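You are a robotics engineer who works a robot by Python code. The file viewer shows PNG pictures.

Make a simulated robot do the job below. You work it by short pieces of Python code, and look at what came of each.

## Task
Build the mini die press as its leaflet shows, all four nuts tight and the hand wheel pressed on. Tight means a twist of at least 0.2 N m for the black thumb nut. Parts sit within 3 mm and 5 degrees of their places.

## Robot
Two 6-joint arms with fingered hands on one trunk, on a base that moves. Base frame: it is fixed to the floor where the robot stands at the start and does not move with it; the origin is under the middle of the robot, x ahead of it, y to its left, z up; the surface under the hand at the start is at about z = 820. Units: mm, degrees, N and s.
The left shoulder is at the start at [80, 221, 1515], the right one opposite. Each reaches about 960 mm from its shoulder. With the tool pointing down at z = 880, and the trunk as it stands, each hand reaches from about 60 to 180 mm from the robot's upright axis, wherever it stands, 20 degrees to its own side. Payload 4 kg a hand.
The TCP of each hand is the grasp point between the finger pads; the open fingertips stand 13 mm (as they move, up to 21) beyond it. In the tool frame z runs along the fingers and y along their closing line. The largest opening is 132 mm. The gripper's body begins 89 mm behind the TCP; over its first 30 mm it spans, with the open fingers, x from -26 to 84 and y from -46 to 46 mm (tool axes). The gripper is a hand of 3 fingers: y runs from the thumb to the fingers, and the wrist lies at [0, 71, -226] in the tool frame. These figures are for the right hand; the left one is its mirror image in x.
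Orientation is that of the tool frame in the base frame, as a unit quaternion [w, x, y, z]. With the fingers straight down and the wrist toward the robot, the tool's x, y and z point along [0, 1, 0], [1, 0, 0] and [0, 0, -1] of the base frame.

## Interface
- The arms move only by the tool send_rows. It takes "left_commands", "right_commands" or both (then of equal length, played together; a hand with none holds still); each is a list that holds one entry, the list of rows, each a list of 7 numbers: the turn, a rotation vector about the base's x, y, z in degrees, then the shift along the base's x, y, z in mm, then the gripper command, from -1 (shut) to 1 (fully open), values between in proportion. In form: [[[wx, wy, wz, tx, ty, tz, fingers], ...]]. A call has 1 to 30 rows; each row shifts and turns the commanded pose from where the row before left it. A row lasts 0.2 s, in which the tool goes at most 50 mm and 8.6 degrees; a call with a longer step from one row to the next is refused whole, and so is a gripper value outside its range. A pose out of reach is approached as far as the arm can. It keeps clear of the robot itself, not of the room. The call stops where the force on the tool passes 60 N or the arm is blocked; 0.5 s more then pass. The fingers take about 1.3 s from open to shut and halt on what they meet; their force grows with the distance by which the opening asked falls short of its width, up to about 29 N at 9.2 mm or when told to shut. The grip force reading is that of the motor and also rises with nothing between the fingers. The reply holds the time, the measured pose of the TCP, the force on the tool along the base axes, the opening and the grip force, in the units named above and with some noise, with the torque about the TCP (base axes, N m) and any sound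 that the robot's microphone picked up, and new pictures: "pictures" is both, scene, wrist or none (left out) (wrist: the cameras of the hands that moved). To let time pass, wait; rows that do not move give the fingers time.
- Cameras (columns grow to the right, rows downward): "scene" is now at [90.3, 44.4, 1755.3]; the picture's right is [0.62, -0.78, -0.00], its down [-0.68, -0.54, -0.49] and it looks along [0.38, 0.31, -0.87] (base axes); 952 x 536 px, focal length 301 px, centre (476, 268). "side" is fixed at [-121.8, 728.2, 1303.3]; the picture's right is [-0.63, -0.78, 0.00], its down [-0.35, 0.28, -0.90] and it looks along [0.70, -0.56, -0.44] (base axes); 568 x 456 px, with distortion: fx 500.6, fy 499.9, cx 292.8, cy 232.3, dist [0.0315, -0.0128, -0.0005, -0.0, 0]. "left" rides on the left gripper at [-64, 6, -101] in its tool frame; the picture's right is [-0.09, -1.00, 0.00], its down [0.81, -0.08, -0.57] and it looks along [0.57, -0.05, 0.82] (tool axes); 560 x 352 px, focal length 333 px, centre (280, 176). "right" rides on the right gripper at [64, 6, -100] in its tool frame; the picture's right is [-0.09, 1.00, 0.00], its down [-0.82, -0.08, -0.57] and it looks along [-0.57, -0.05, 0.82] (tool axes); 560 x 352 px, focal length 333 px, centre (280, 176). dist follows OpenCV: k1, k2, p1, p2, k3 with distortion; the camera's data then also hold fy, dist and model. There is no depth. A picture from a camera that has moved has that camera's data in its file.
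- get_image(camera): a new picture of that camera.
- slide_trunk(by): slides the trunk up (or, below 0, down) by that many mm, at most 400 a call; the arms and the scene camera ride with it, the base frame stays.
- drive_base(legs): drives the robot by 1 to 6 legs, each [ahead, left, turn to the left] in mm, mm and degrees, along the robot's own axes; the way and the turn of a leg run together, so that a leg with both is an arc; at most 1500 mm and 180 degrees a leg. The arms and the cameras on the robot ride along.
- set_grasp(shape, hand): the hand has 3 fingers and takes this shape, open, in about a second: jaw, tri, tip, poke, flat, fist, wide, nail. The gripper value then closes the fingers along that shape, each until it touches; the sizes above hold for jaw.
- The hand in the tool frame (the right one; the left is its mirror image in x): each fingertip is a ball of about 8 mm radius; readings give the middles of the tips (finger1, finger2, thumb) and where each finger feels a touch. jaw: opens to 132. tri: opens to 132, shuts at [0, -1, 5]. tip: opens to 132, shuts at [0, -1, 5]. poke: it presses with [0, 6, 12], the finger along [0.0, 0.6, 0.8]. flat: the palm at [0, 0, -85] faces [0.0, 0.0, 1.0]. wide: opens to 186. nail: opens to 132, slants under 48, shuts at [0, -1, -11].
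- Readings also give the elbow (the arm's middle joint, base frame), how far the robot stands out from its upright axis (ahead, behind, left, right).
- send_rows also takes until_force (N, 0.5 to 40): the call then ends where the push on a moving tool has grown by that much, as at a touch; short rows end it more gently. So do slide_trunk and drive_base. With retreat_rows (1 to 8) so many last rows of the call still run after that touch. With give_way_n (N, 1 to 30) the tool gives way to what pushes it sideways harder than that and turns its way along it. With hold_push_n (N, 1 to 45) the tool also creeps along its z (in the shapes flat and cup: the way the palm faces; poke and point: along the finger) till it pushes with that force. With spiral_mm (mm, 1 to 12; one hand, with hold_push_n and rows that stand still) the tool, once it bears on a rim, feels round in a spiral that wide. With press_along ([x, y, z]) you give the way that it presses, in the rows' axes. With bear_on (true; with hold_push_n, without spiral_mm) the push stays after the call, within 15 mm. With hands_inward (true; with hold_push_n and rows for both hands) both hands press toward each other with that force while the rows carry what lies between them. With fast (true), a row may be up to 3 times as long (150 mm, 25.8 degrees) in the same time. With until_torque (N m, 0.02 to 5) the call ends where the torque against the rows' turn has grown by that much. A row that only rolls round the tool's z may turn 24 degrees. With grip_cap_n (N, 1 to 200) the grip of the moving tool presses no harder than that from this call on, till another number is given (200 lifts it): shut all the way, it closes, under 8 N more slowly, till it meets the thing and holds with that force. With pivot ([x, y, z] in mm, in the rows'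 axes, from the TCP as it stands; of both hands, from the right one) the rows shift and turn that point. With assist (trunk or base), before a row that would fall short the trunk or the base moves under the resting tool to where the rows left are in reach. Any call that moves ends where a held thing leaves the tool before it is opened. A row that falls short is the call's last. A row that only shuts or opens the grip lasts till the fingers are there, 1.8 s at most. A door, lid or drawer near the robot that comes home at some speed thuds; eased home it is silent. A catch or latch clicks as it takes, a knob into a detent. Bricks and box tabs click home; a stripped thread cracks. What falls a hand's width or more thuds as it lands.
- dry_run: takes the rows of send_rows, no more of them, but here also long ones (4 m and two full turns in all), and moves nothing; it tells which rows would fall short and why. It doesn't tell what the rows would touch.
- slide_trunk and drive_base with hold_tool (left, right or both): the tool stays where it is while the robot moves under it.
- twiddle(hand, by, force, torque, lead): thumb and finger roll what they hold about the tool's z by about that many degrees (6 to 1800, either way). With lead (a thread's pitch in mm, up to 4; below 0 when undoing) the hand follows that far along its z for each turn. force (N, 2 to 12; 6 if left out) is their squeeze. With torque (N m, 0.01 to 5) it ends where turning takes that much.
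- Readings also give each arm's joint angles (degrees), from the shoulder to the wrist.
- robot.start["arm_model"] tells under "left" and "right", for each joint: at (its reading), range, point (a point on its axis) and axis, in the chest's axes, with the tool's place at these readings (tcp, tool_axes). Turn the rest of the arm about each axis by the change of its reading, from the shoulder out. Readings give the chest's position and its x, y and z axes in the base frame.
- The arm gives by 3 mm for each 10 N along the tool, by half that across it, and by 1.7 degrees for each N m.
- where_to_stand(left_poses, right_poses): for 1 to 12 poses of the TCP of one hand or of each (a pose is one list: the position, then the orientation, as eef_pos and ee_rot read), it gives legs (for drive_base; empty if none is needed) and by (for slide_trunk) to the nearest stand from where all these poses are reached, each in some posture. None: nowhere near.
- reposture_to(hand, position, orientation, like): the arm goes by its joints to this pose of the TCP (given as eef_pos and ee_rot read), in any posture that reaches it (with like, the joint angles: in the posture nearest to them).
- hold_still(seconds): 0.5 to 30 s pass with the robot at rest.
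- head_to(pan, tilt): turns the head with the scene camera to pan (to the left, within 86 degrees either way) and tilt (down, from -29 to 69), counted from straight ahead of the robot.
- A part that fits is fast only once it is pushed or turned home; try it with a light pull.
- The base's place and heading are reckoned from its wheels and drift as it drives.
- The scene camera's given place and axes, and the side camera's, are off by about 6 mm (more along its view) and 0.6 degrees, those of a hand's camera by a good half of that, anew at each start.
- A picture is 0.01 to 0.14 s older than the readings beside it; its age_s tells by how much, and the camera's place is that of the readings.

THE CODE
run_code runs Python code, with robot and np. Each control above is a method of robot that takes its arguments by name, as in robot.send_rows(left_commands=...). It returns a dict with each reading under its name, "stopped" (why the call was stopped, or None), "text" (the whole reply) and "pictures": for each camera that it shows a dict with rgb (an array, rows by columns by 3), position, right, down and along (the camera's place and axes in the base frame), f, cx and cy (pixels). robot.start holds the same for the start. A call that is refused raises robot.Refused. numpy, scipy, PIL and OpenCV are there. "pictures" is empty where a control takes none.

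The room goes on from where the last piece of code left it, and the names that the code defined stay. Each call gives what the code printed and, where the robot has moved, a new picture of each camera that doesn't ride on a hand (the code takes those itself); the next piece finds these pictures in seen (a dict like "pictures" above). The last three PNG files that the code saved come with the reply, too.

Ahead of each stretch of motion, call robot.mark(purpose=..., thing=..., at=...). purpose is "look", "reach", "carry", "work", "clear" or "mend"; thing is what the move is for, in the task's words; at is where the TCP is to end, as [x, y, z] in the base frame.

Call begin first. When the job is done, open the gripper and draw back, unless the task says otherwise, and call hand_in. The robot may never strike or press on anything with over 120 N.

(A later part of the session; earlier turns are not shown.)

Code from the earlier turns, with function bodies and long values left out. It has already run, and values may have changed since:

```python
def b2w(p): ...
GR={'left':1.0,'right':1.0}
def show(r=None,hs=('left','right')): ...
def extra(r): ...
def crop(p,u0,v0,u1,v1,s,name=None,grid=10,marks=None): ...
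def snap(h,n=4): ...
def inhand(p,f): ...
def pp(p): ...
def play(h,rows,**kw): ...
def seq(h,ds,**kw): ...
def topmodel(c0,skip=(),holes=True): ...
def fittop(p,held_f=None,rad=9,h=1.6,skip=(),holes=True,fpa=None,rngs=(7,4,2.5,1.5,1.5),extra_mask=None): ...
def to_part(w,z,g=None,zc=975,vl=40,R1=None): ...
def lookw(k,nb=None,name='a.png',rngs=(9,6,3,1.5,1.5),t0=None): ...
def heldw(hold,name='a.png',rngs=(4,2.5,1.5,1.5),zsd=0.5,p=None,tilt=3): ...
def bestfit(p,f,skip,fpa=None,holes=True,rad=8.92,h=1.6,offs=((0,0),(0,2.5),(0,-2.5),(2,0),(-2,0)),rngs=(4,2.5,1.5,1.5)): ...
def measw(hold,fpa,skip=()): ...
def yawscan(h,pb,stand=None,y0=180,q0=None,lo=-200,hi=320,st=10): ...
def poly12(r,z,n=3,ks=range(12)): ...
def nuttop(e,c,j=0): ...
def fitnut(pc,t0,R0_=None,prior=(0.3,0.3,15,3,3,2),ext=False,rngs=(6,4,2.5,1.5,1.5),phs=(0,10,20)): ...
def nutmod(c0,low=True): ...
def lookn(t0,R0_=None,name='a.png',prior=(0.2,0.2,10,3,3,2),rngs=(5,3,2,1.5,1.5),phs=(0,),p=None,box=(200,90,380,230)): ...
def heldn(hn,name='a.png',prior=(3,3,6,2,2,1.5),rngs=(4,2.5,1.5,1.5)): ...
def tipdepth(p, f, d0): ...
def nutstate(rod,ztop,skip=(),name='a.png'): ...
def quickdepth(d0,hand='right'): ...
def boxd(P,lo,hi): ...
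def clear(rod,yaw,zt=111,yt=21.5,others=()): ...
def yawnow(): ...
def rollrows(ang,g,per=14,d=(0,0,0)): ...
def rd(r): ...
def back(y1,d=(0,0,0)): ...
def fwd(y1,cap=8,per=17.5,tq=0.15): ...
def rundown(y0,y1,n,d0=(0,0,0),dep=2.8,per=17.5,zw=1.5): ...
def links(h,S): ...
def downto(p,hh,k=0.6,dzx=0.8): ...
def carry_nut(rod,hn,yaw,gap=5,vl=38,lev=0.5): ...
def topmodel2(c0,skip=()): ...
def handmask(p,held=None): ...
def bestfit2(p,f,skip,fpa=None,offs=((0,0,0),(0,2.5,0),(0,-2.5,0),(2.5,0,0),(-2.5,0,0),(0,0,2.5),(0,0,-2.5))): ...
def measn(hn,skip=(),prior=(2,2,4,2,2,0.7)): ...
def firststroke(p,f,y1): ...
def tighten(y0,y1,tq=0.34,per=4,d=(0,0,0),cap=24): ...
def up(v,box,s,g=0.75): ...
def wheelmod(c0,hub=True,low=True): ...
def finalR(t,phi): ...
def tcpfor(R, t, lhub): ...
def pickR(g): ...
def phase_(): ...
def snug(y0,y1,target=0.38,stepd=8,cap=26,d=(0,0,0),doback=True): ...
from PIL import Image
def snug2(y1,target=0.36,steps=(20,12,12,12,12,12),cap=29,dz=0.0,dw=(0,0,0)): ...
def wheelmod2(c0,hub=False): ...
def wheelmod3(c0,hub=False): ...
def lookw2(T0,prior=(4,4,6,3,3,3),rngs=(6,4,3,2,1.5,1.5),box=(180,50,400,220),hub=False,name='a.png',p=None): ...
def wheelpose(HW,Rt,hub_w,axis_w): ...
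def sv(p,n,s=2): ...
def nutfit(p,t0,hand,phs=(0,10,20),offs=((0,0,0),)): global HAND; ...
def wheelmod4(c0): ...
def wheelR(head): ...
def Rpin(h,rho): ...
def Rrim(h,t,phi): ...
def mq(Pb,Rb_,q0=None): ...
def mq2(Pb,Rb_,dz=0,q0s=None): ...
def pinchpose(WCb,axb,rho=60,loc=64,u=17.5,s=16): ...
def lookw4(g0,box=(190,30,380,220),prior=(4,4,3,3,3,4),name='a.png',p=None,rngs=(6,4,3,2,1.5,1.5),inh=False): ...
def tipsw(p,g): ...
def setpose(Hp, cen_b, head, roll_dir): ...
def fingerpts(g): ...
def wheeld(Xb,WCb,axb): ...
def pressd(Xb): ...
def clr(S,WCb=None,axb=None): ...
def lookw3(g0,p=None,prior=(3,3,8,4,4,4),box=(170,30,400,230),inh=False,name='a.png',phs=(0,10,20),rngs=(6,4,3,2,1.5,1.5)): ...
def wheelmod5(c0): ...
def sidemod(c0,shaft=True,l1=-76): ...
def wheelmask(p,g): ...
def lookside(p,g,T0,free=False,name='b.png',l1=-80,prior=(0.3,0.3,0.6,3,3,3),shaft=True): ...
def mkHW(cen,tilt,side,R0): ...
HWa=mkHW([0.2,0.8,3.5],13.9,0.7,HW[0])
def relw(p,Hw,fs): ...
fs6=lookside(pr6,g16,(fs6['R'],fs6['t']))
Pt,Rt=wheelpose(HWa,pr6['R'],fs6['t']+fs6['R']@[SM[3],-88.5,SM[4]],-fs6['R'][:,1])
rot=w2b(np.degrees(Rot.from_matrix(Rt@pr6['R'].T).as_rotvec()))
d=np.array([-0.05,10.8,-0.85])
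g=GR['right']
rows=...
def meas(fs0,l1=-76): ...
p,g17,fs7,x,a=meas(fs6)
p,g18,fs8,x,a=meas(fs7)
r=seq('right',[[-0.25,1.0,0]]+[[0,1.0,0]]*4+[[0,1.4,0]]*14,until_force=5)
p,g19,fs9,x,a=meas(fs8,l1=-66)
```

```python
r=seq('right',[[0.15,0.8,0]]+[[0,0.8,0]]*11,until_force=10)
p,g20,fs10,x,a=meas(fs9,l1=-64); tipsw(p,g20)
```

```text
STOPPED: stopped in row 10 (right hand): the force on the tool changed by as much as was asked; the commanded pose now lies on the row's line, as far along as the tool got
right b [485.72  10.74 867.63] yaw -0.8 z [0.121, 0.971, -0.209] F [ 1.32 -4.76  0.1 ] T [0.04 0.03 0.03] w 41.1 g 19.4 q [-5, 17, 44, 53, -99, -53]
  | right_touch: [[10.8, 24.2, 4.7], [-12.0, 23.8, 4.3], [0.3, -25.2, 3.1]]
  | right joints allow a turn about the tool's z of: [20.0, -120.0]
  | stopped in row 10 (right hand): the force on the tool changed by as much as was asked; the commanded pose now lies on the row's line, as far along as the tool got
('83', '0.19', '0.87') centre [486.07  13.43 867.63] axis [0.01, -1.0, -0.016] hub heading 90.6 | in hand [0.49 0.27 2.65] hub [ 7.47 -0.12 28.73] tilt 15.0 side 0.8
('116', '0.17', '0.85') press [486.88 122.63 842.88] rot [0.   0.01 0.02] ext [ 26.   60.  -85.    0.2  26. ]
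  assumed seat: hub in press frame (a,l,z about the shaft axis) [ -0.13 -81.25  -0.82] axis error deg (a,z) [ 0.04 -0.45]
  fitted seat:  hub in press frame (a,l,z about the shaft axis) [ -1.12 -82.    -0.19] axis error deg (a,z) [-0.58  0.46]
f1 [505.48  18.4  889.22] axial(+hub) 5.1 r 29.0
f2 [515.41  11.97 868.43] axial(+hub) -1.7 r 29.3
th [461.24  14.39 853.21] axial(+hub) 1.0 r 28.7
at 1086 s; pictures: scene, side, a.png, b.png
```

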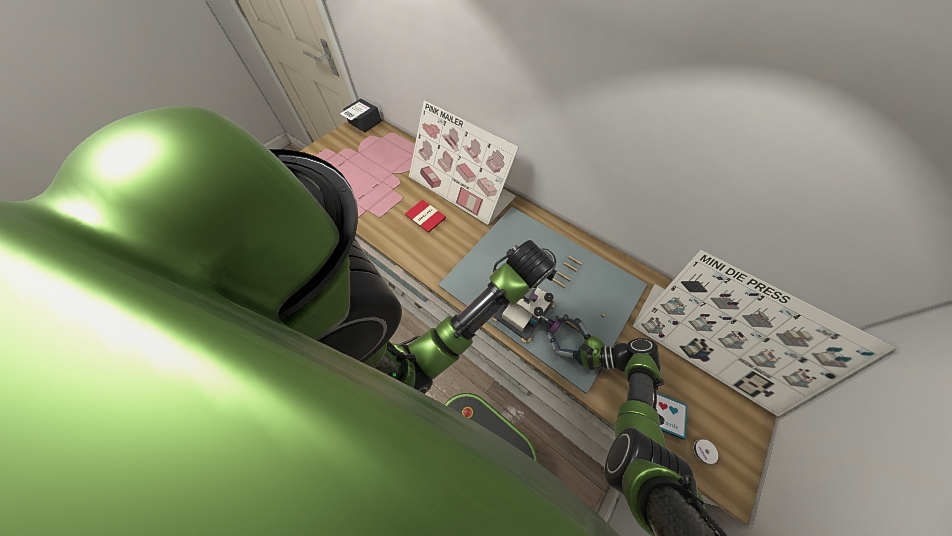

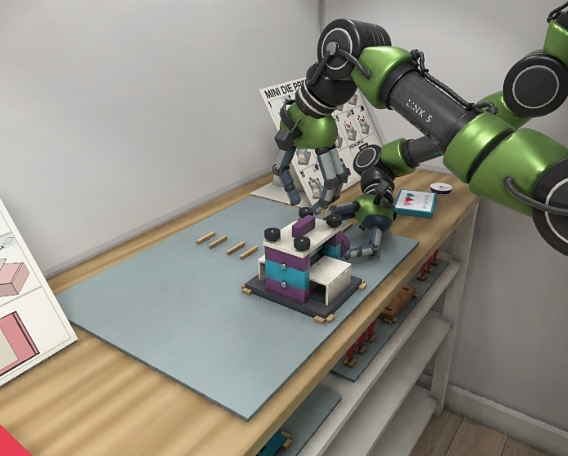

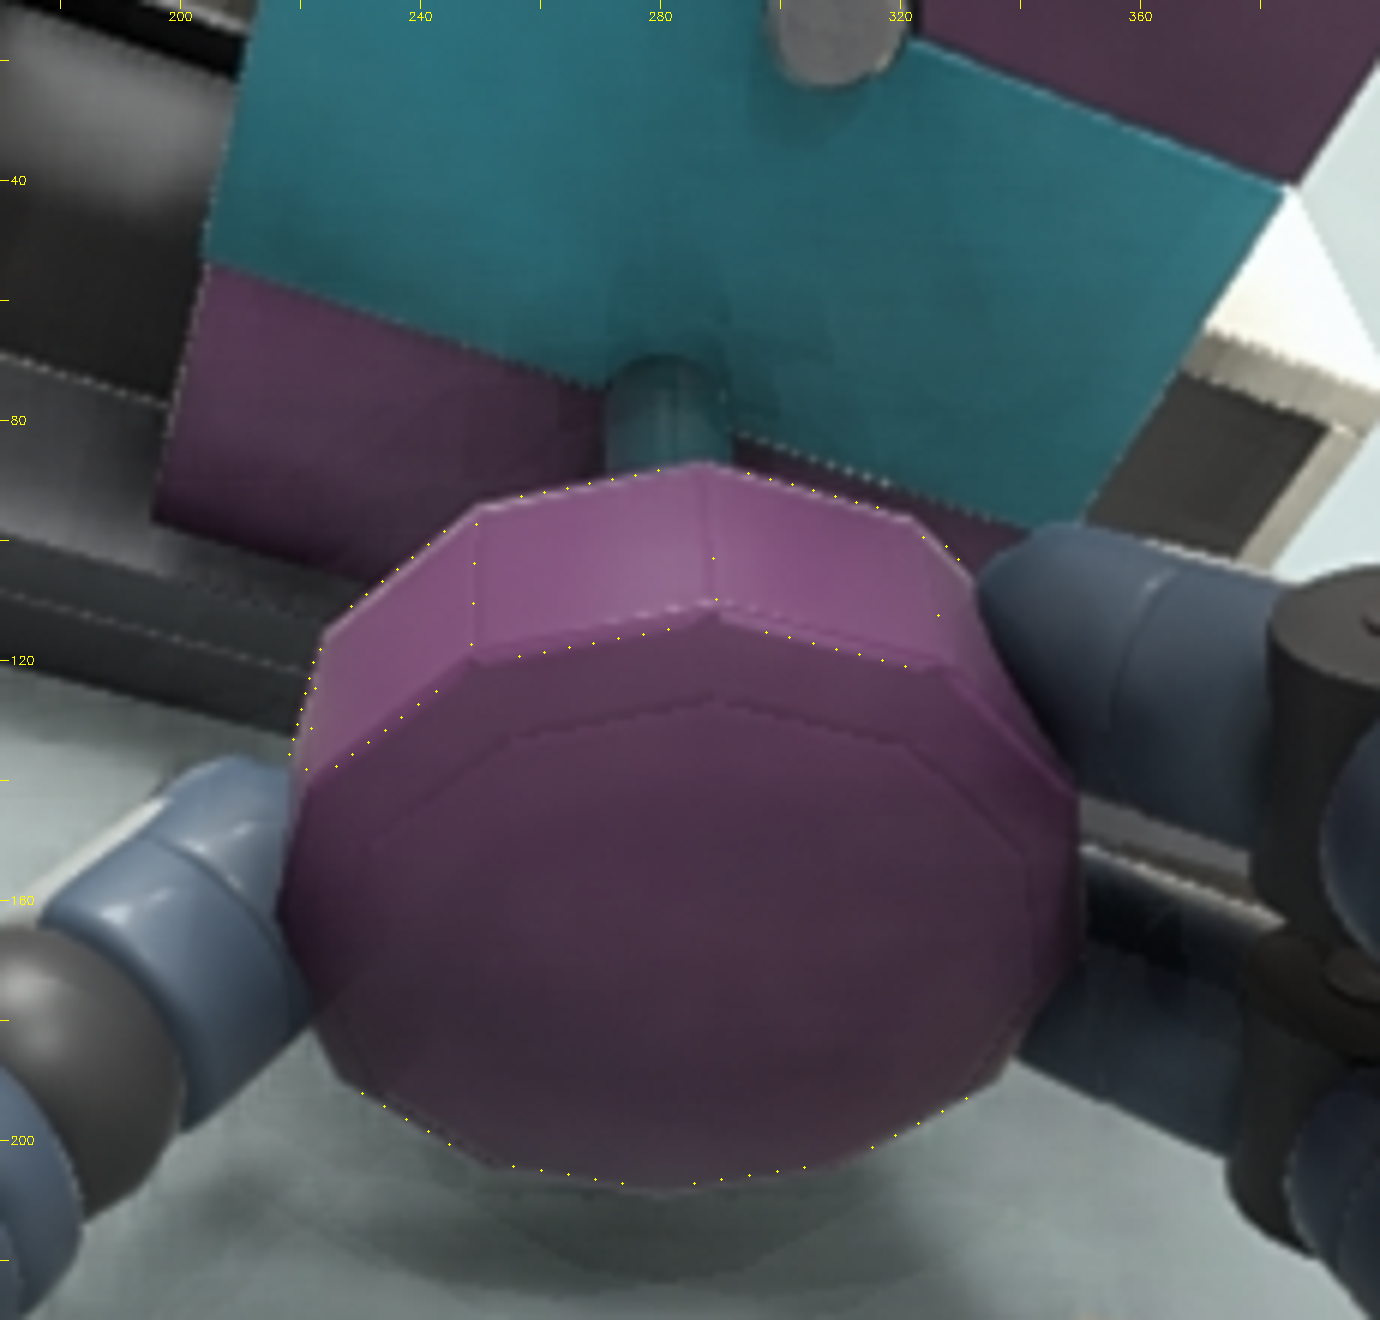

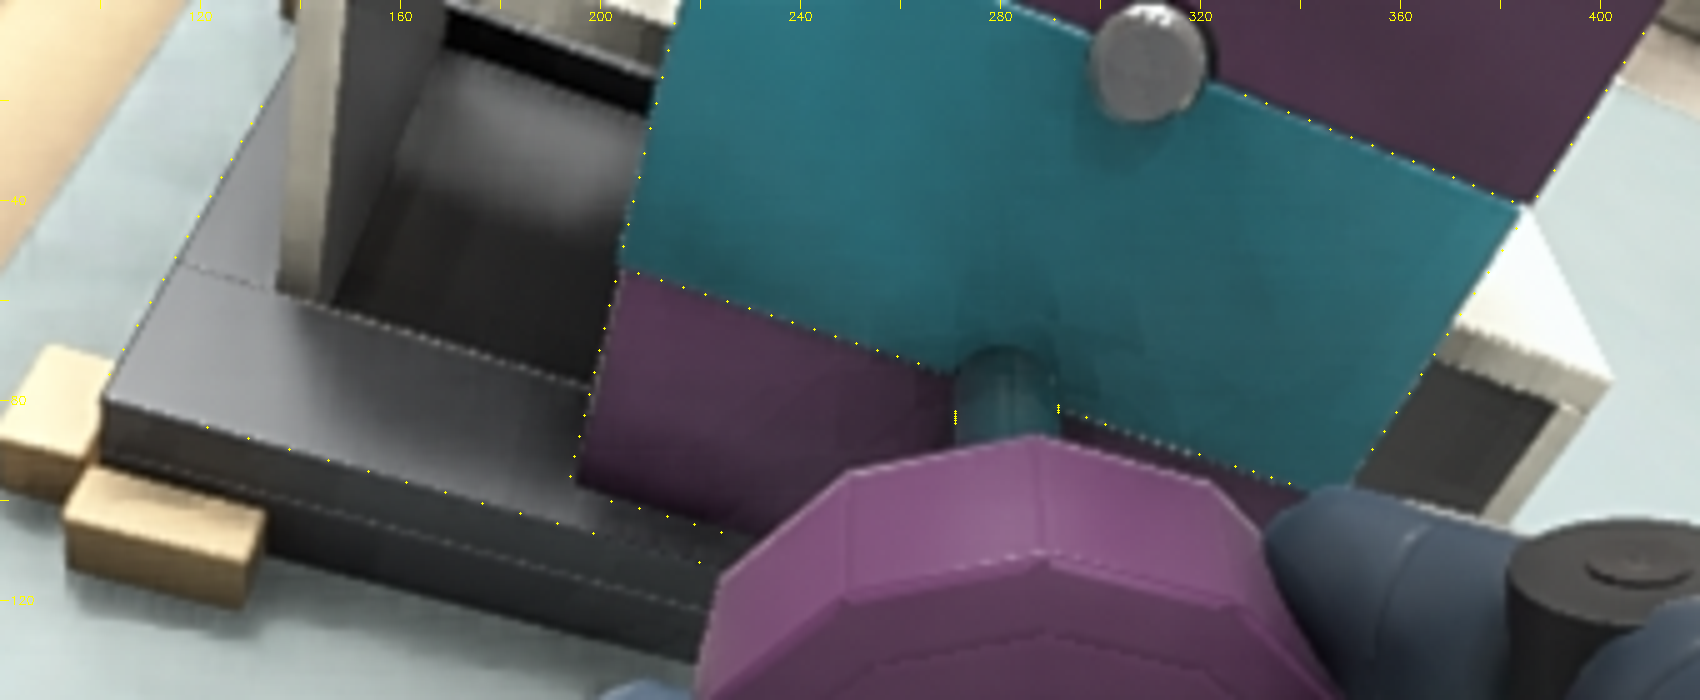

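```python
g=GR['right']
r=play('right',[[0,0,0,0,0,0,g]]*3,hold_push_n=12,spiral_mm=2,press_along=[float(v) for v in fs10['R'][:,1]]); show(r,['right']); extra(r)
p,g21,fs11,x,a=meas(fs10,l1=-64); tipsw(p,g21)
```

```text
STOPPED: stopped in row 3 (right hand): it sank and bears again, or is held from two sides; the commanded pose is now the measured one
right b [487.45  27.45 868.41] yaw -0.0 z [0.115, 0.967, -0.226] F [ 1.01 -8.32 -2.  ] T [0.06 0.   0.02] w 41.3 g 19.8 q [-7, 17, 45, 53, -98, -50]
  | right_touch: [[11.1, 23.9, 3.5], [-11.4, 23.4, 4.3], [-0.1, -25.1, 2.8]]
  | right joints allow a turn about the tool's z of: [20.0, -120.0]
  | the right tool went since the first touch: [-3.6, 16.2, 1.3]
  | heard: snap
  | stopped in row 3 (right hand): it sank and bears again, or is held from two sides; the commanded pose is now the measured one
('83', '0.26', '0.81') centre [487.16  28.27 869.04] axis [-0.015, -0.999, -0.037] hub heading 89.2 | in hand [0.88 0.02 0.62] hub [ 8.41  0.82 26.53] tilt 16.2 side -1.7
('105', '0.15', '0.82') press [487.37 122.84 842.33] rot [-0.12 -0.15  0.08] ext [ 26.   60.  -85.    0.2  26. ]
  assumed seat: hub in press frame (a,l,z about the shaft axis) [  0.93 -64.82  -0.28] axis error deg (a,z) [-0.19 -1.31]
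  fitted seat:  hub in press frame (a,l,z about the shaft axis) [  0.13 -67.44   2.1 ] axis error deg (a,z) [0.91 1.8 ]
f1 [506.54  34.24 889.57] axial(+hub) 7.0 r 28.0
f2 [517.49  27.7  869.8 ] axial(+hub) -0.1 r 30.3
th [462.95  30.72 853.95] axial(+hub) 1.5 r 28.6
at 1090 s; pictures: scene, side, a.png, b.png
```

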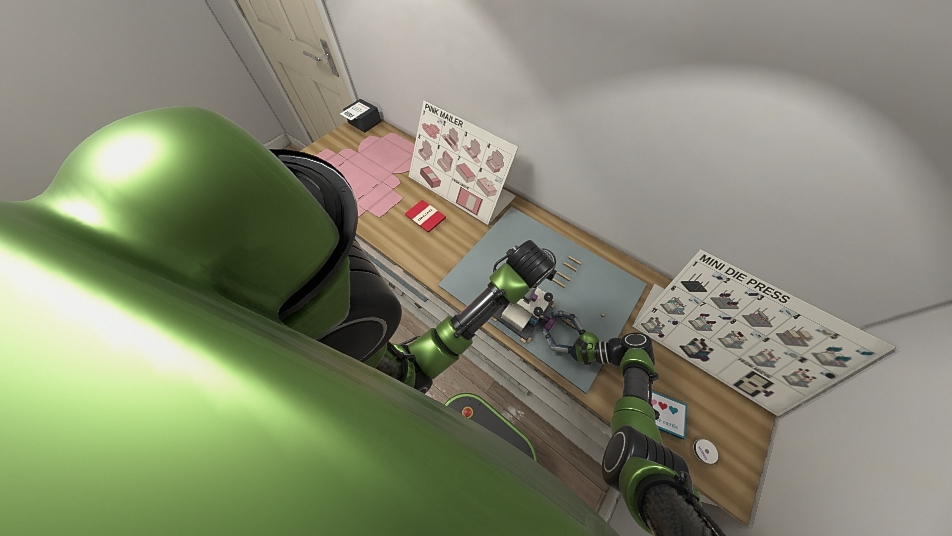

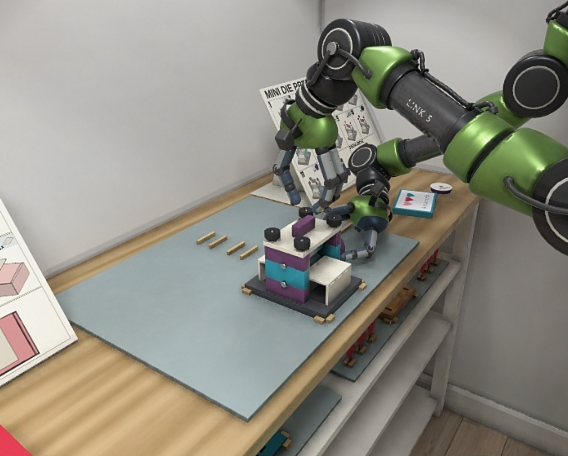

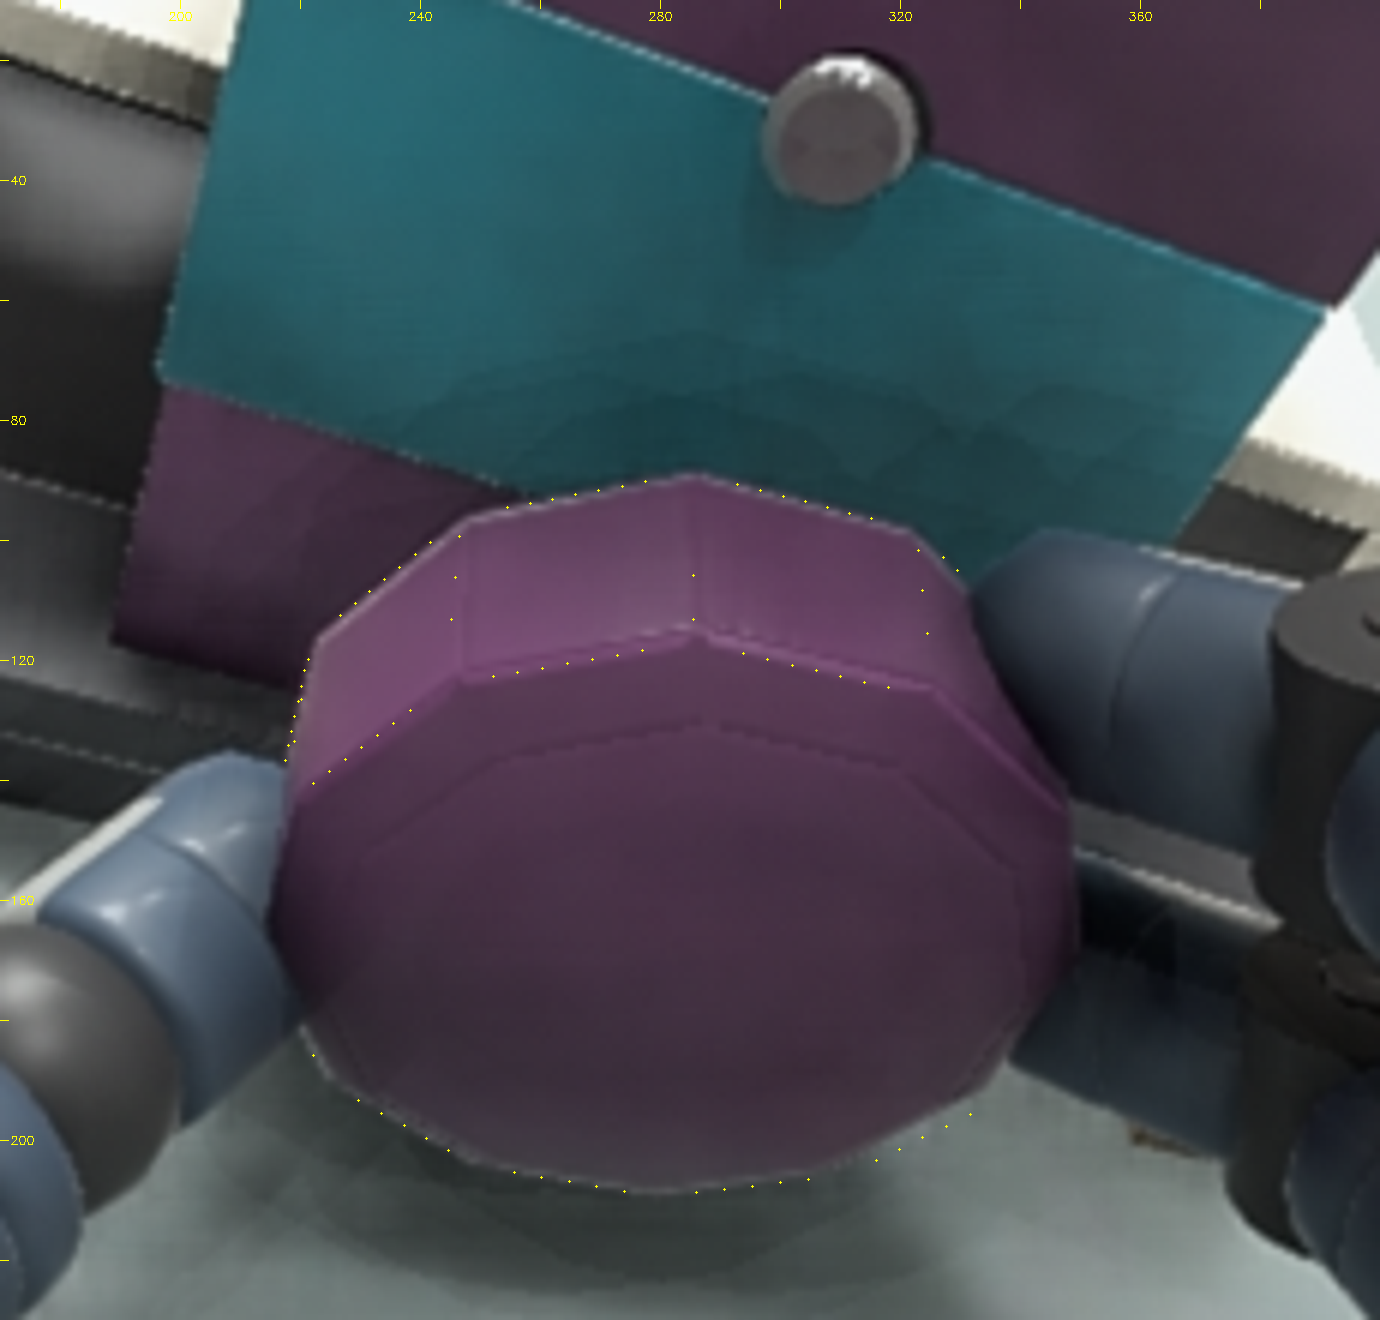

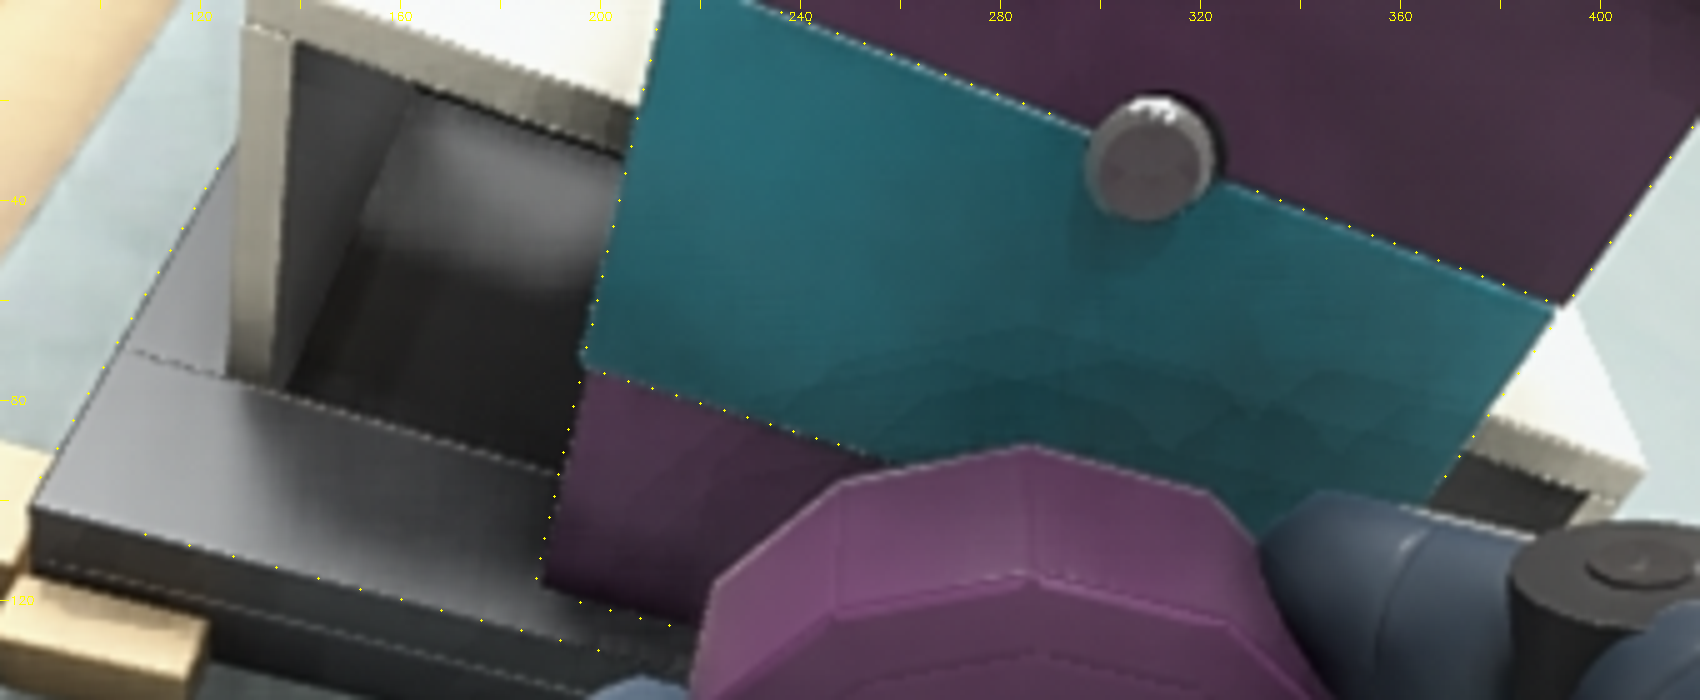

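```python
robot.mark(purpose='work',thing='hand wheel, light pull to check the fit',at=[float(x) for x in p['P']-b2w([0,4,0])])
pA,gA,fsA=p,g21,fs11
r=seq('right',[[0,-0.8,0]]*10,until_force=13)
p,g22=lookw3(inhand(pA,gA),inh=True,phs=(0,),box=(170,10,400,230)); fs12=lookside(p,g22,(fs11['R'],fs11['t']),shaft=False); relw(p,inhand(p,g22),fs12); tipsw(p,g22)
```

```text
right b [486.78  23.03 869.08] yaw -0.1 z [0.116, 0.968, -0.224] F [ 0.9  6.3 -1. ] T [0.07 0.01 0.  ] w 39.9 g 16.3 q [-7, 17, 45, 53, -98, -51]
  | right_touch: [[10.9, 24.0, 4.4], [-10.5, 23.5, 3.8], [0.1, -25.1, 3.3]]
  | right joints allow a turn about the tool's z of: [20.0, -120.0]
('70', '0.19', '0.81') centre [486.7   25.17 869.82] axis [0.004, -0.999, -0.039] hub heading 90.3 | in hand [1.21 0.25 1.9 ] hub [ 8.99  0.58 27.75] tilt 16.7 side -0.7
('105', '0.18', '0.82') press [487.05 121.63 843.04] rot [-0.03  0.06 -0.1 ] ext [ 26.   60.  -85.    0.2  26. ]
hub in press frame (a,l,z about the shaft axis) [ -0.43 -69.34   2.2 ] axis error deg (a,z) [-0.28  1.95]
f1 [506.25  30.56 890.2 ] axial(+hub) 6.1 r 28.1
f2 [516.84  24.59 869.97] axial(+hub) -0.7 r 30.1
th [462.87  27.02 855.67] axial(+hub) 1.4 r 27.7
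at 1093 s; pictures: scene, side, a.png, b.png
```

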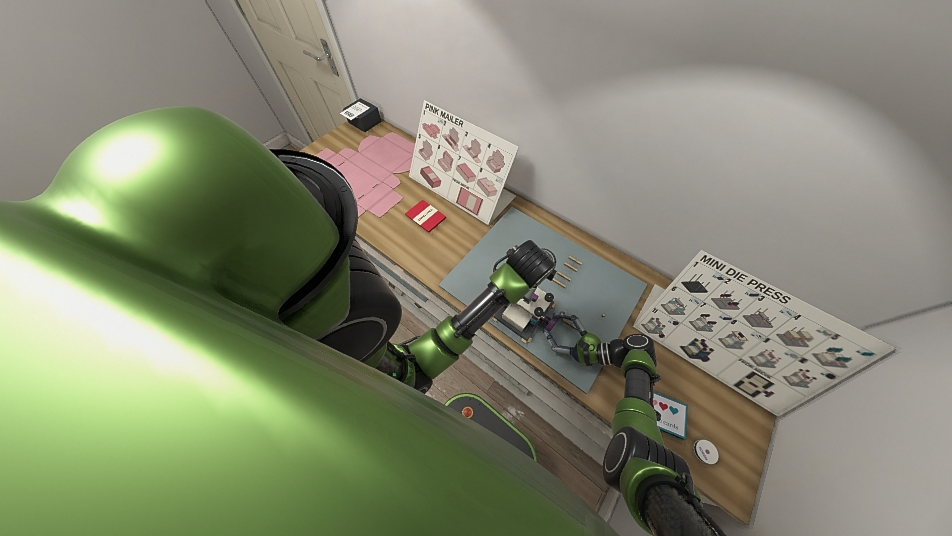

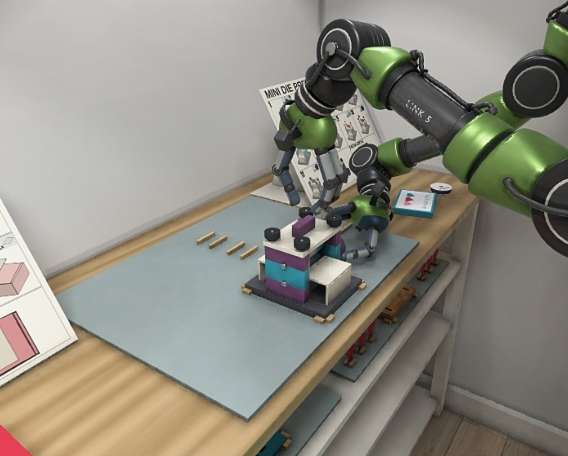

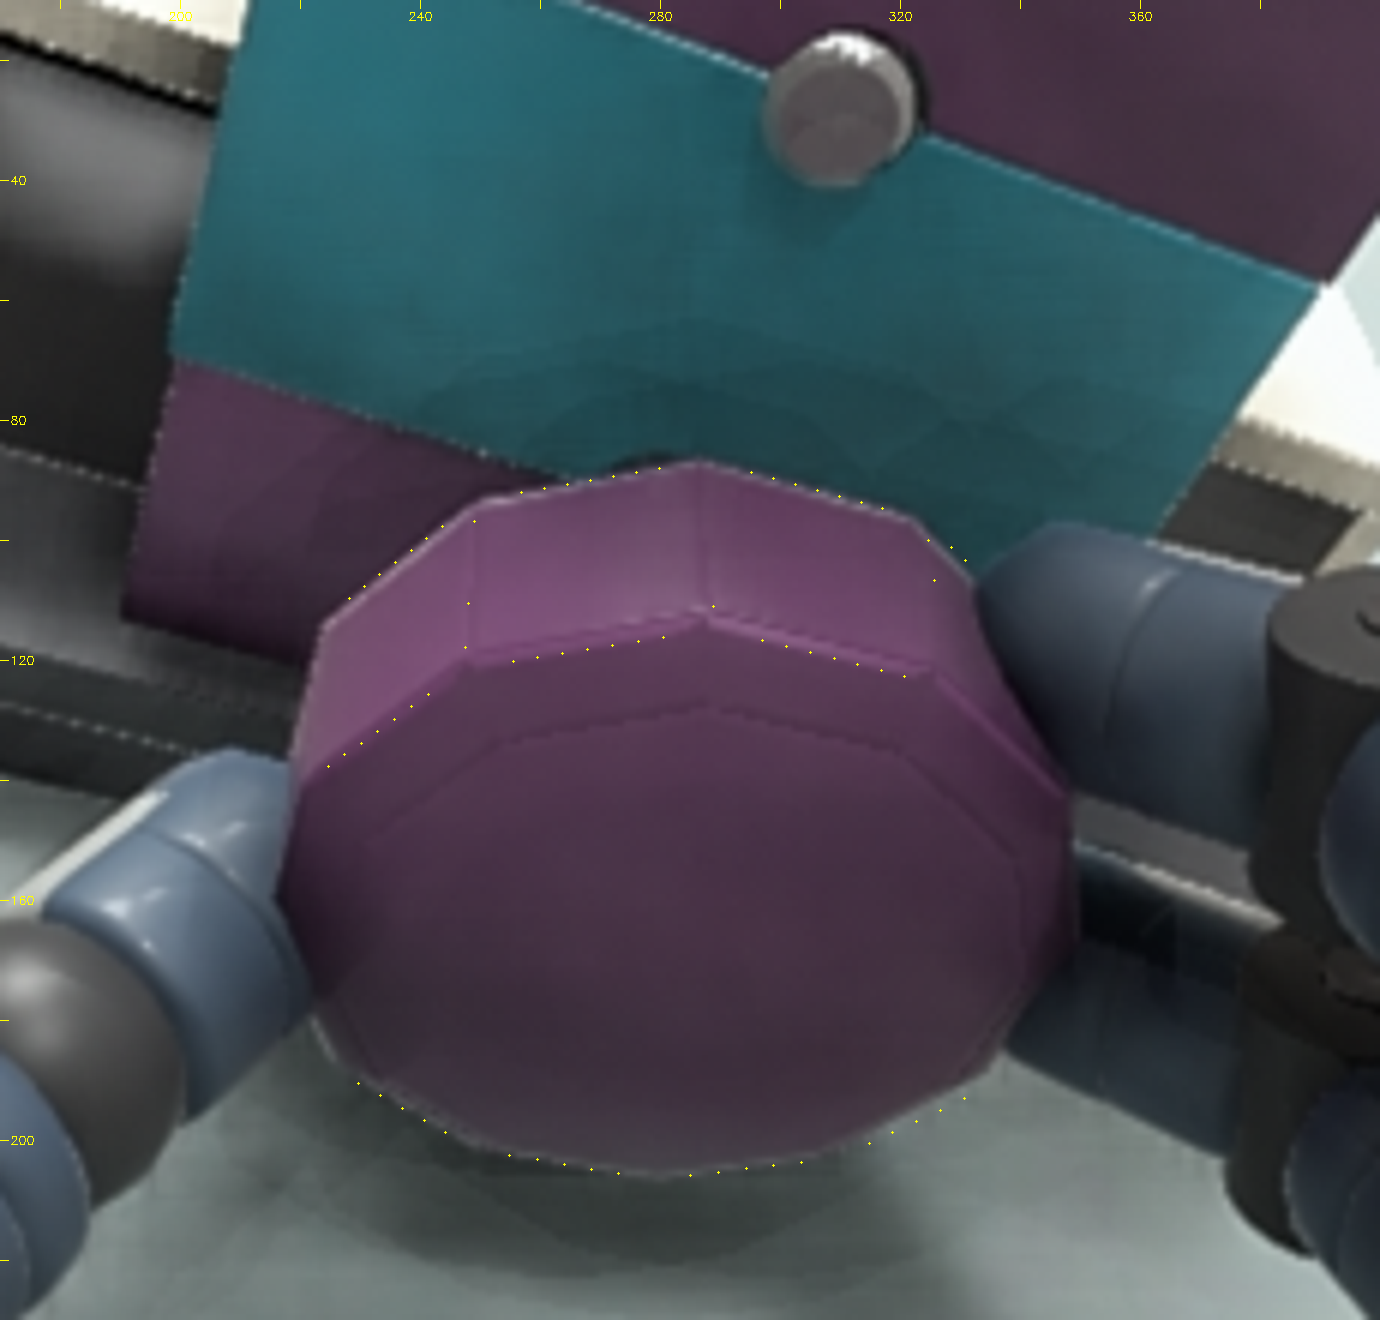

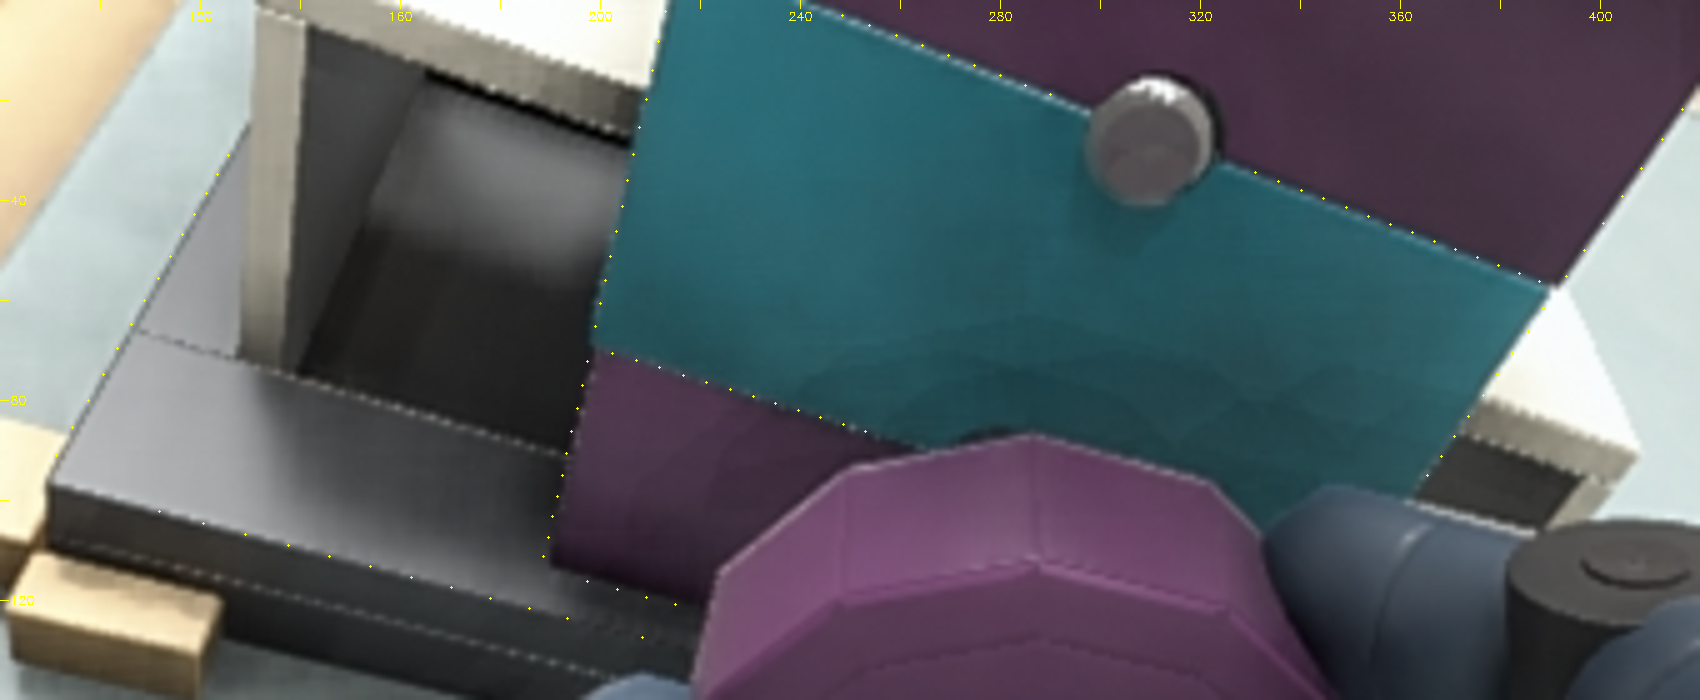

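```python
sA=snap('side',12); pB,gB=p,g22
robot.mark(purpose='work',thing='hand wheel, press home',at=[float(x) for x in pA['P']])
g=GR['right']
r=seq('right',[[0,1.5,0],[0,1.2,0]]+[[0,0.8,0]]*10,until_force=13)
sB=snap('side',12)
p,g23=lookw3(inhand(pA,gA),inh=True,phs=(0,),box=(170,10,400,230)); fs13=lookside(p,g23,(fs11['R'],fs11['t']),shaft=False); relw(p,inhand(p,g23),fs13); tipsw(p,g23)
a_=crop(sA,268,255,304,297,20,grid=0); b_=crop(sB,268,255,304,297,20,grid=0); Image.fromarray(np.hstack([a_,b_])).save('c.png')
```

```text
right b [488.06  25.91 867.11] yaw -0.2 z [0.118, 0.967, -0.226] F [  0.74 -11.36  -1.  ] T [ 0.08 -0.04 -0.01] w 40.0 g 15.8 q [-7, 17, 45, 53, -98, -50]
  | right_touch: [[11.2, 23.7, 4.9], [-10.3, 24.1, 3.8], [0.2, -25.0, 4.1]]
  | right joints allow a turn about the tool's z of: [20.0, -120.0]
('71', '0.24', '0.75') centre [487.98  26.8  868.03] axis [-0.001, -0.999, -0.039] hub heading 90.0 | in hand [1.06 0.33 0.65] hub [ 8.82  0.74 26.5 ] tilt 16.7 side -0.9
('106', '0.15', '0.86') press [488.54 121.58 840.89] rot [-0.15  0.11 -0.08] ext [ 26.   60.  -85.    0.2  26. ]
hub in press frame (a,l,z about the shaft axis) [ -0.55 -67.71   2.39] axis error deg (a,z) [0.03 2.03]
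f1 [507.69  33.36 888.84] axial(+hub) 7.4 r 28.5
f2 [517.63  26.61 867.82] axial(+hub) -0.2 r 29.7
th [464.14  29.93 853.73] axial(+hub) 2.6 r 27.9
at 1096 s; pictures: scene, side, a.png, b.png, c.png
```

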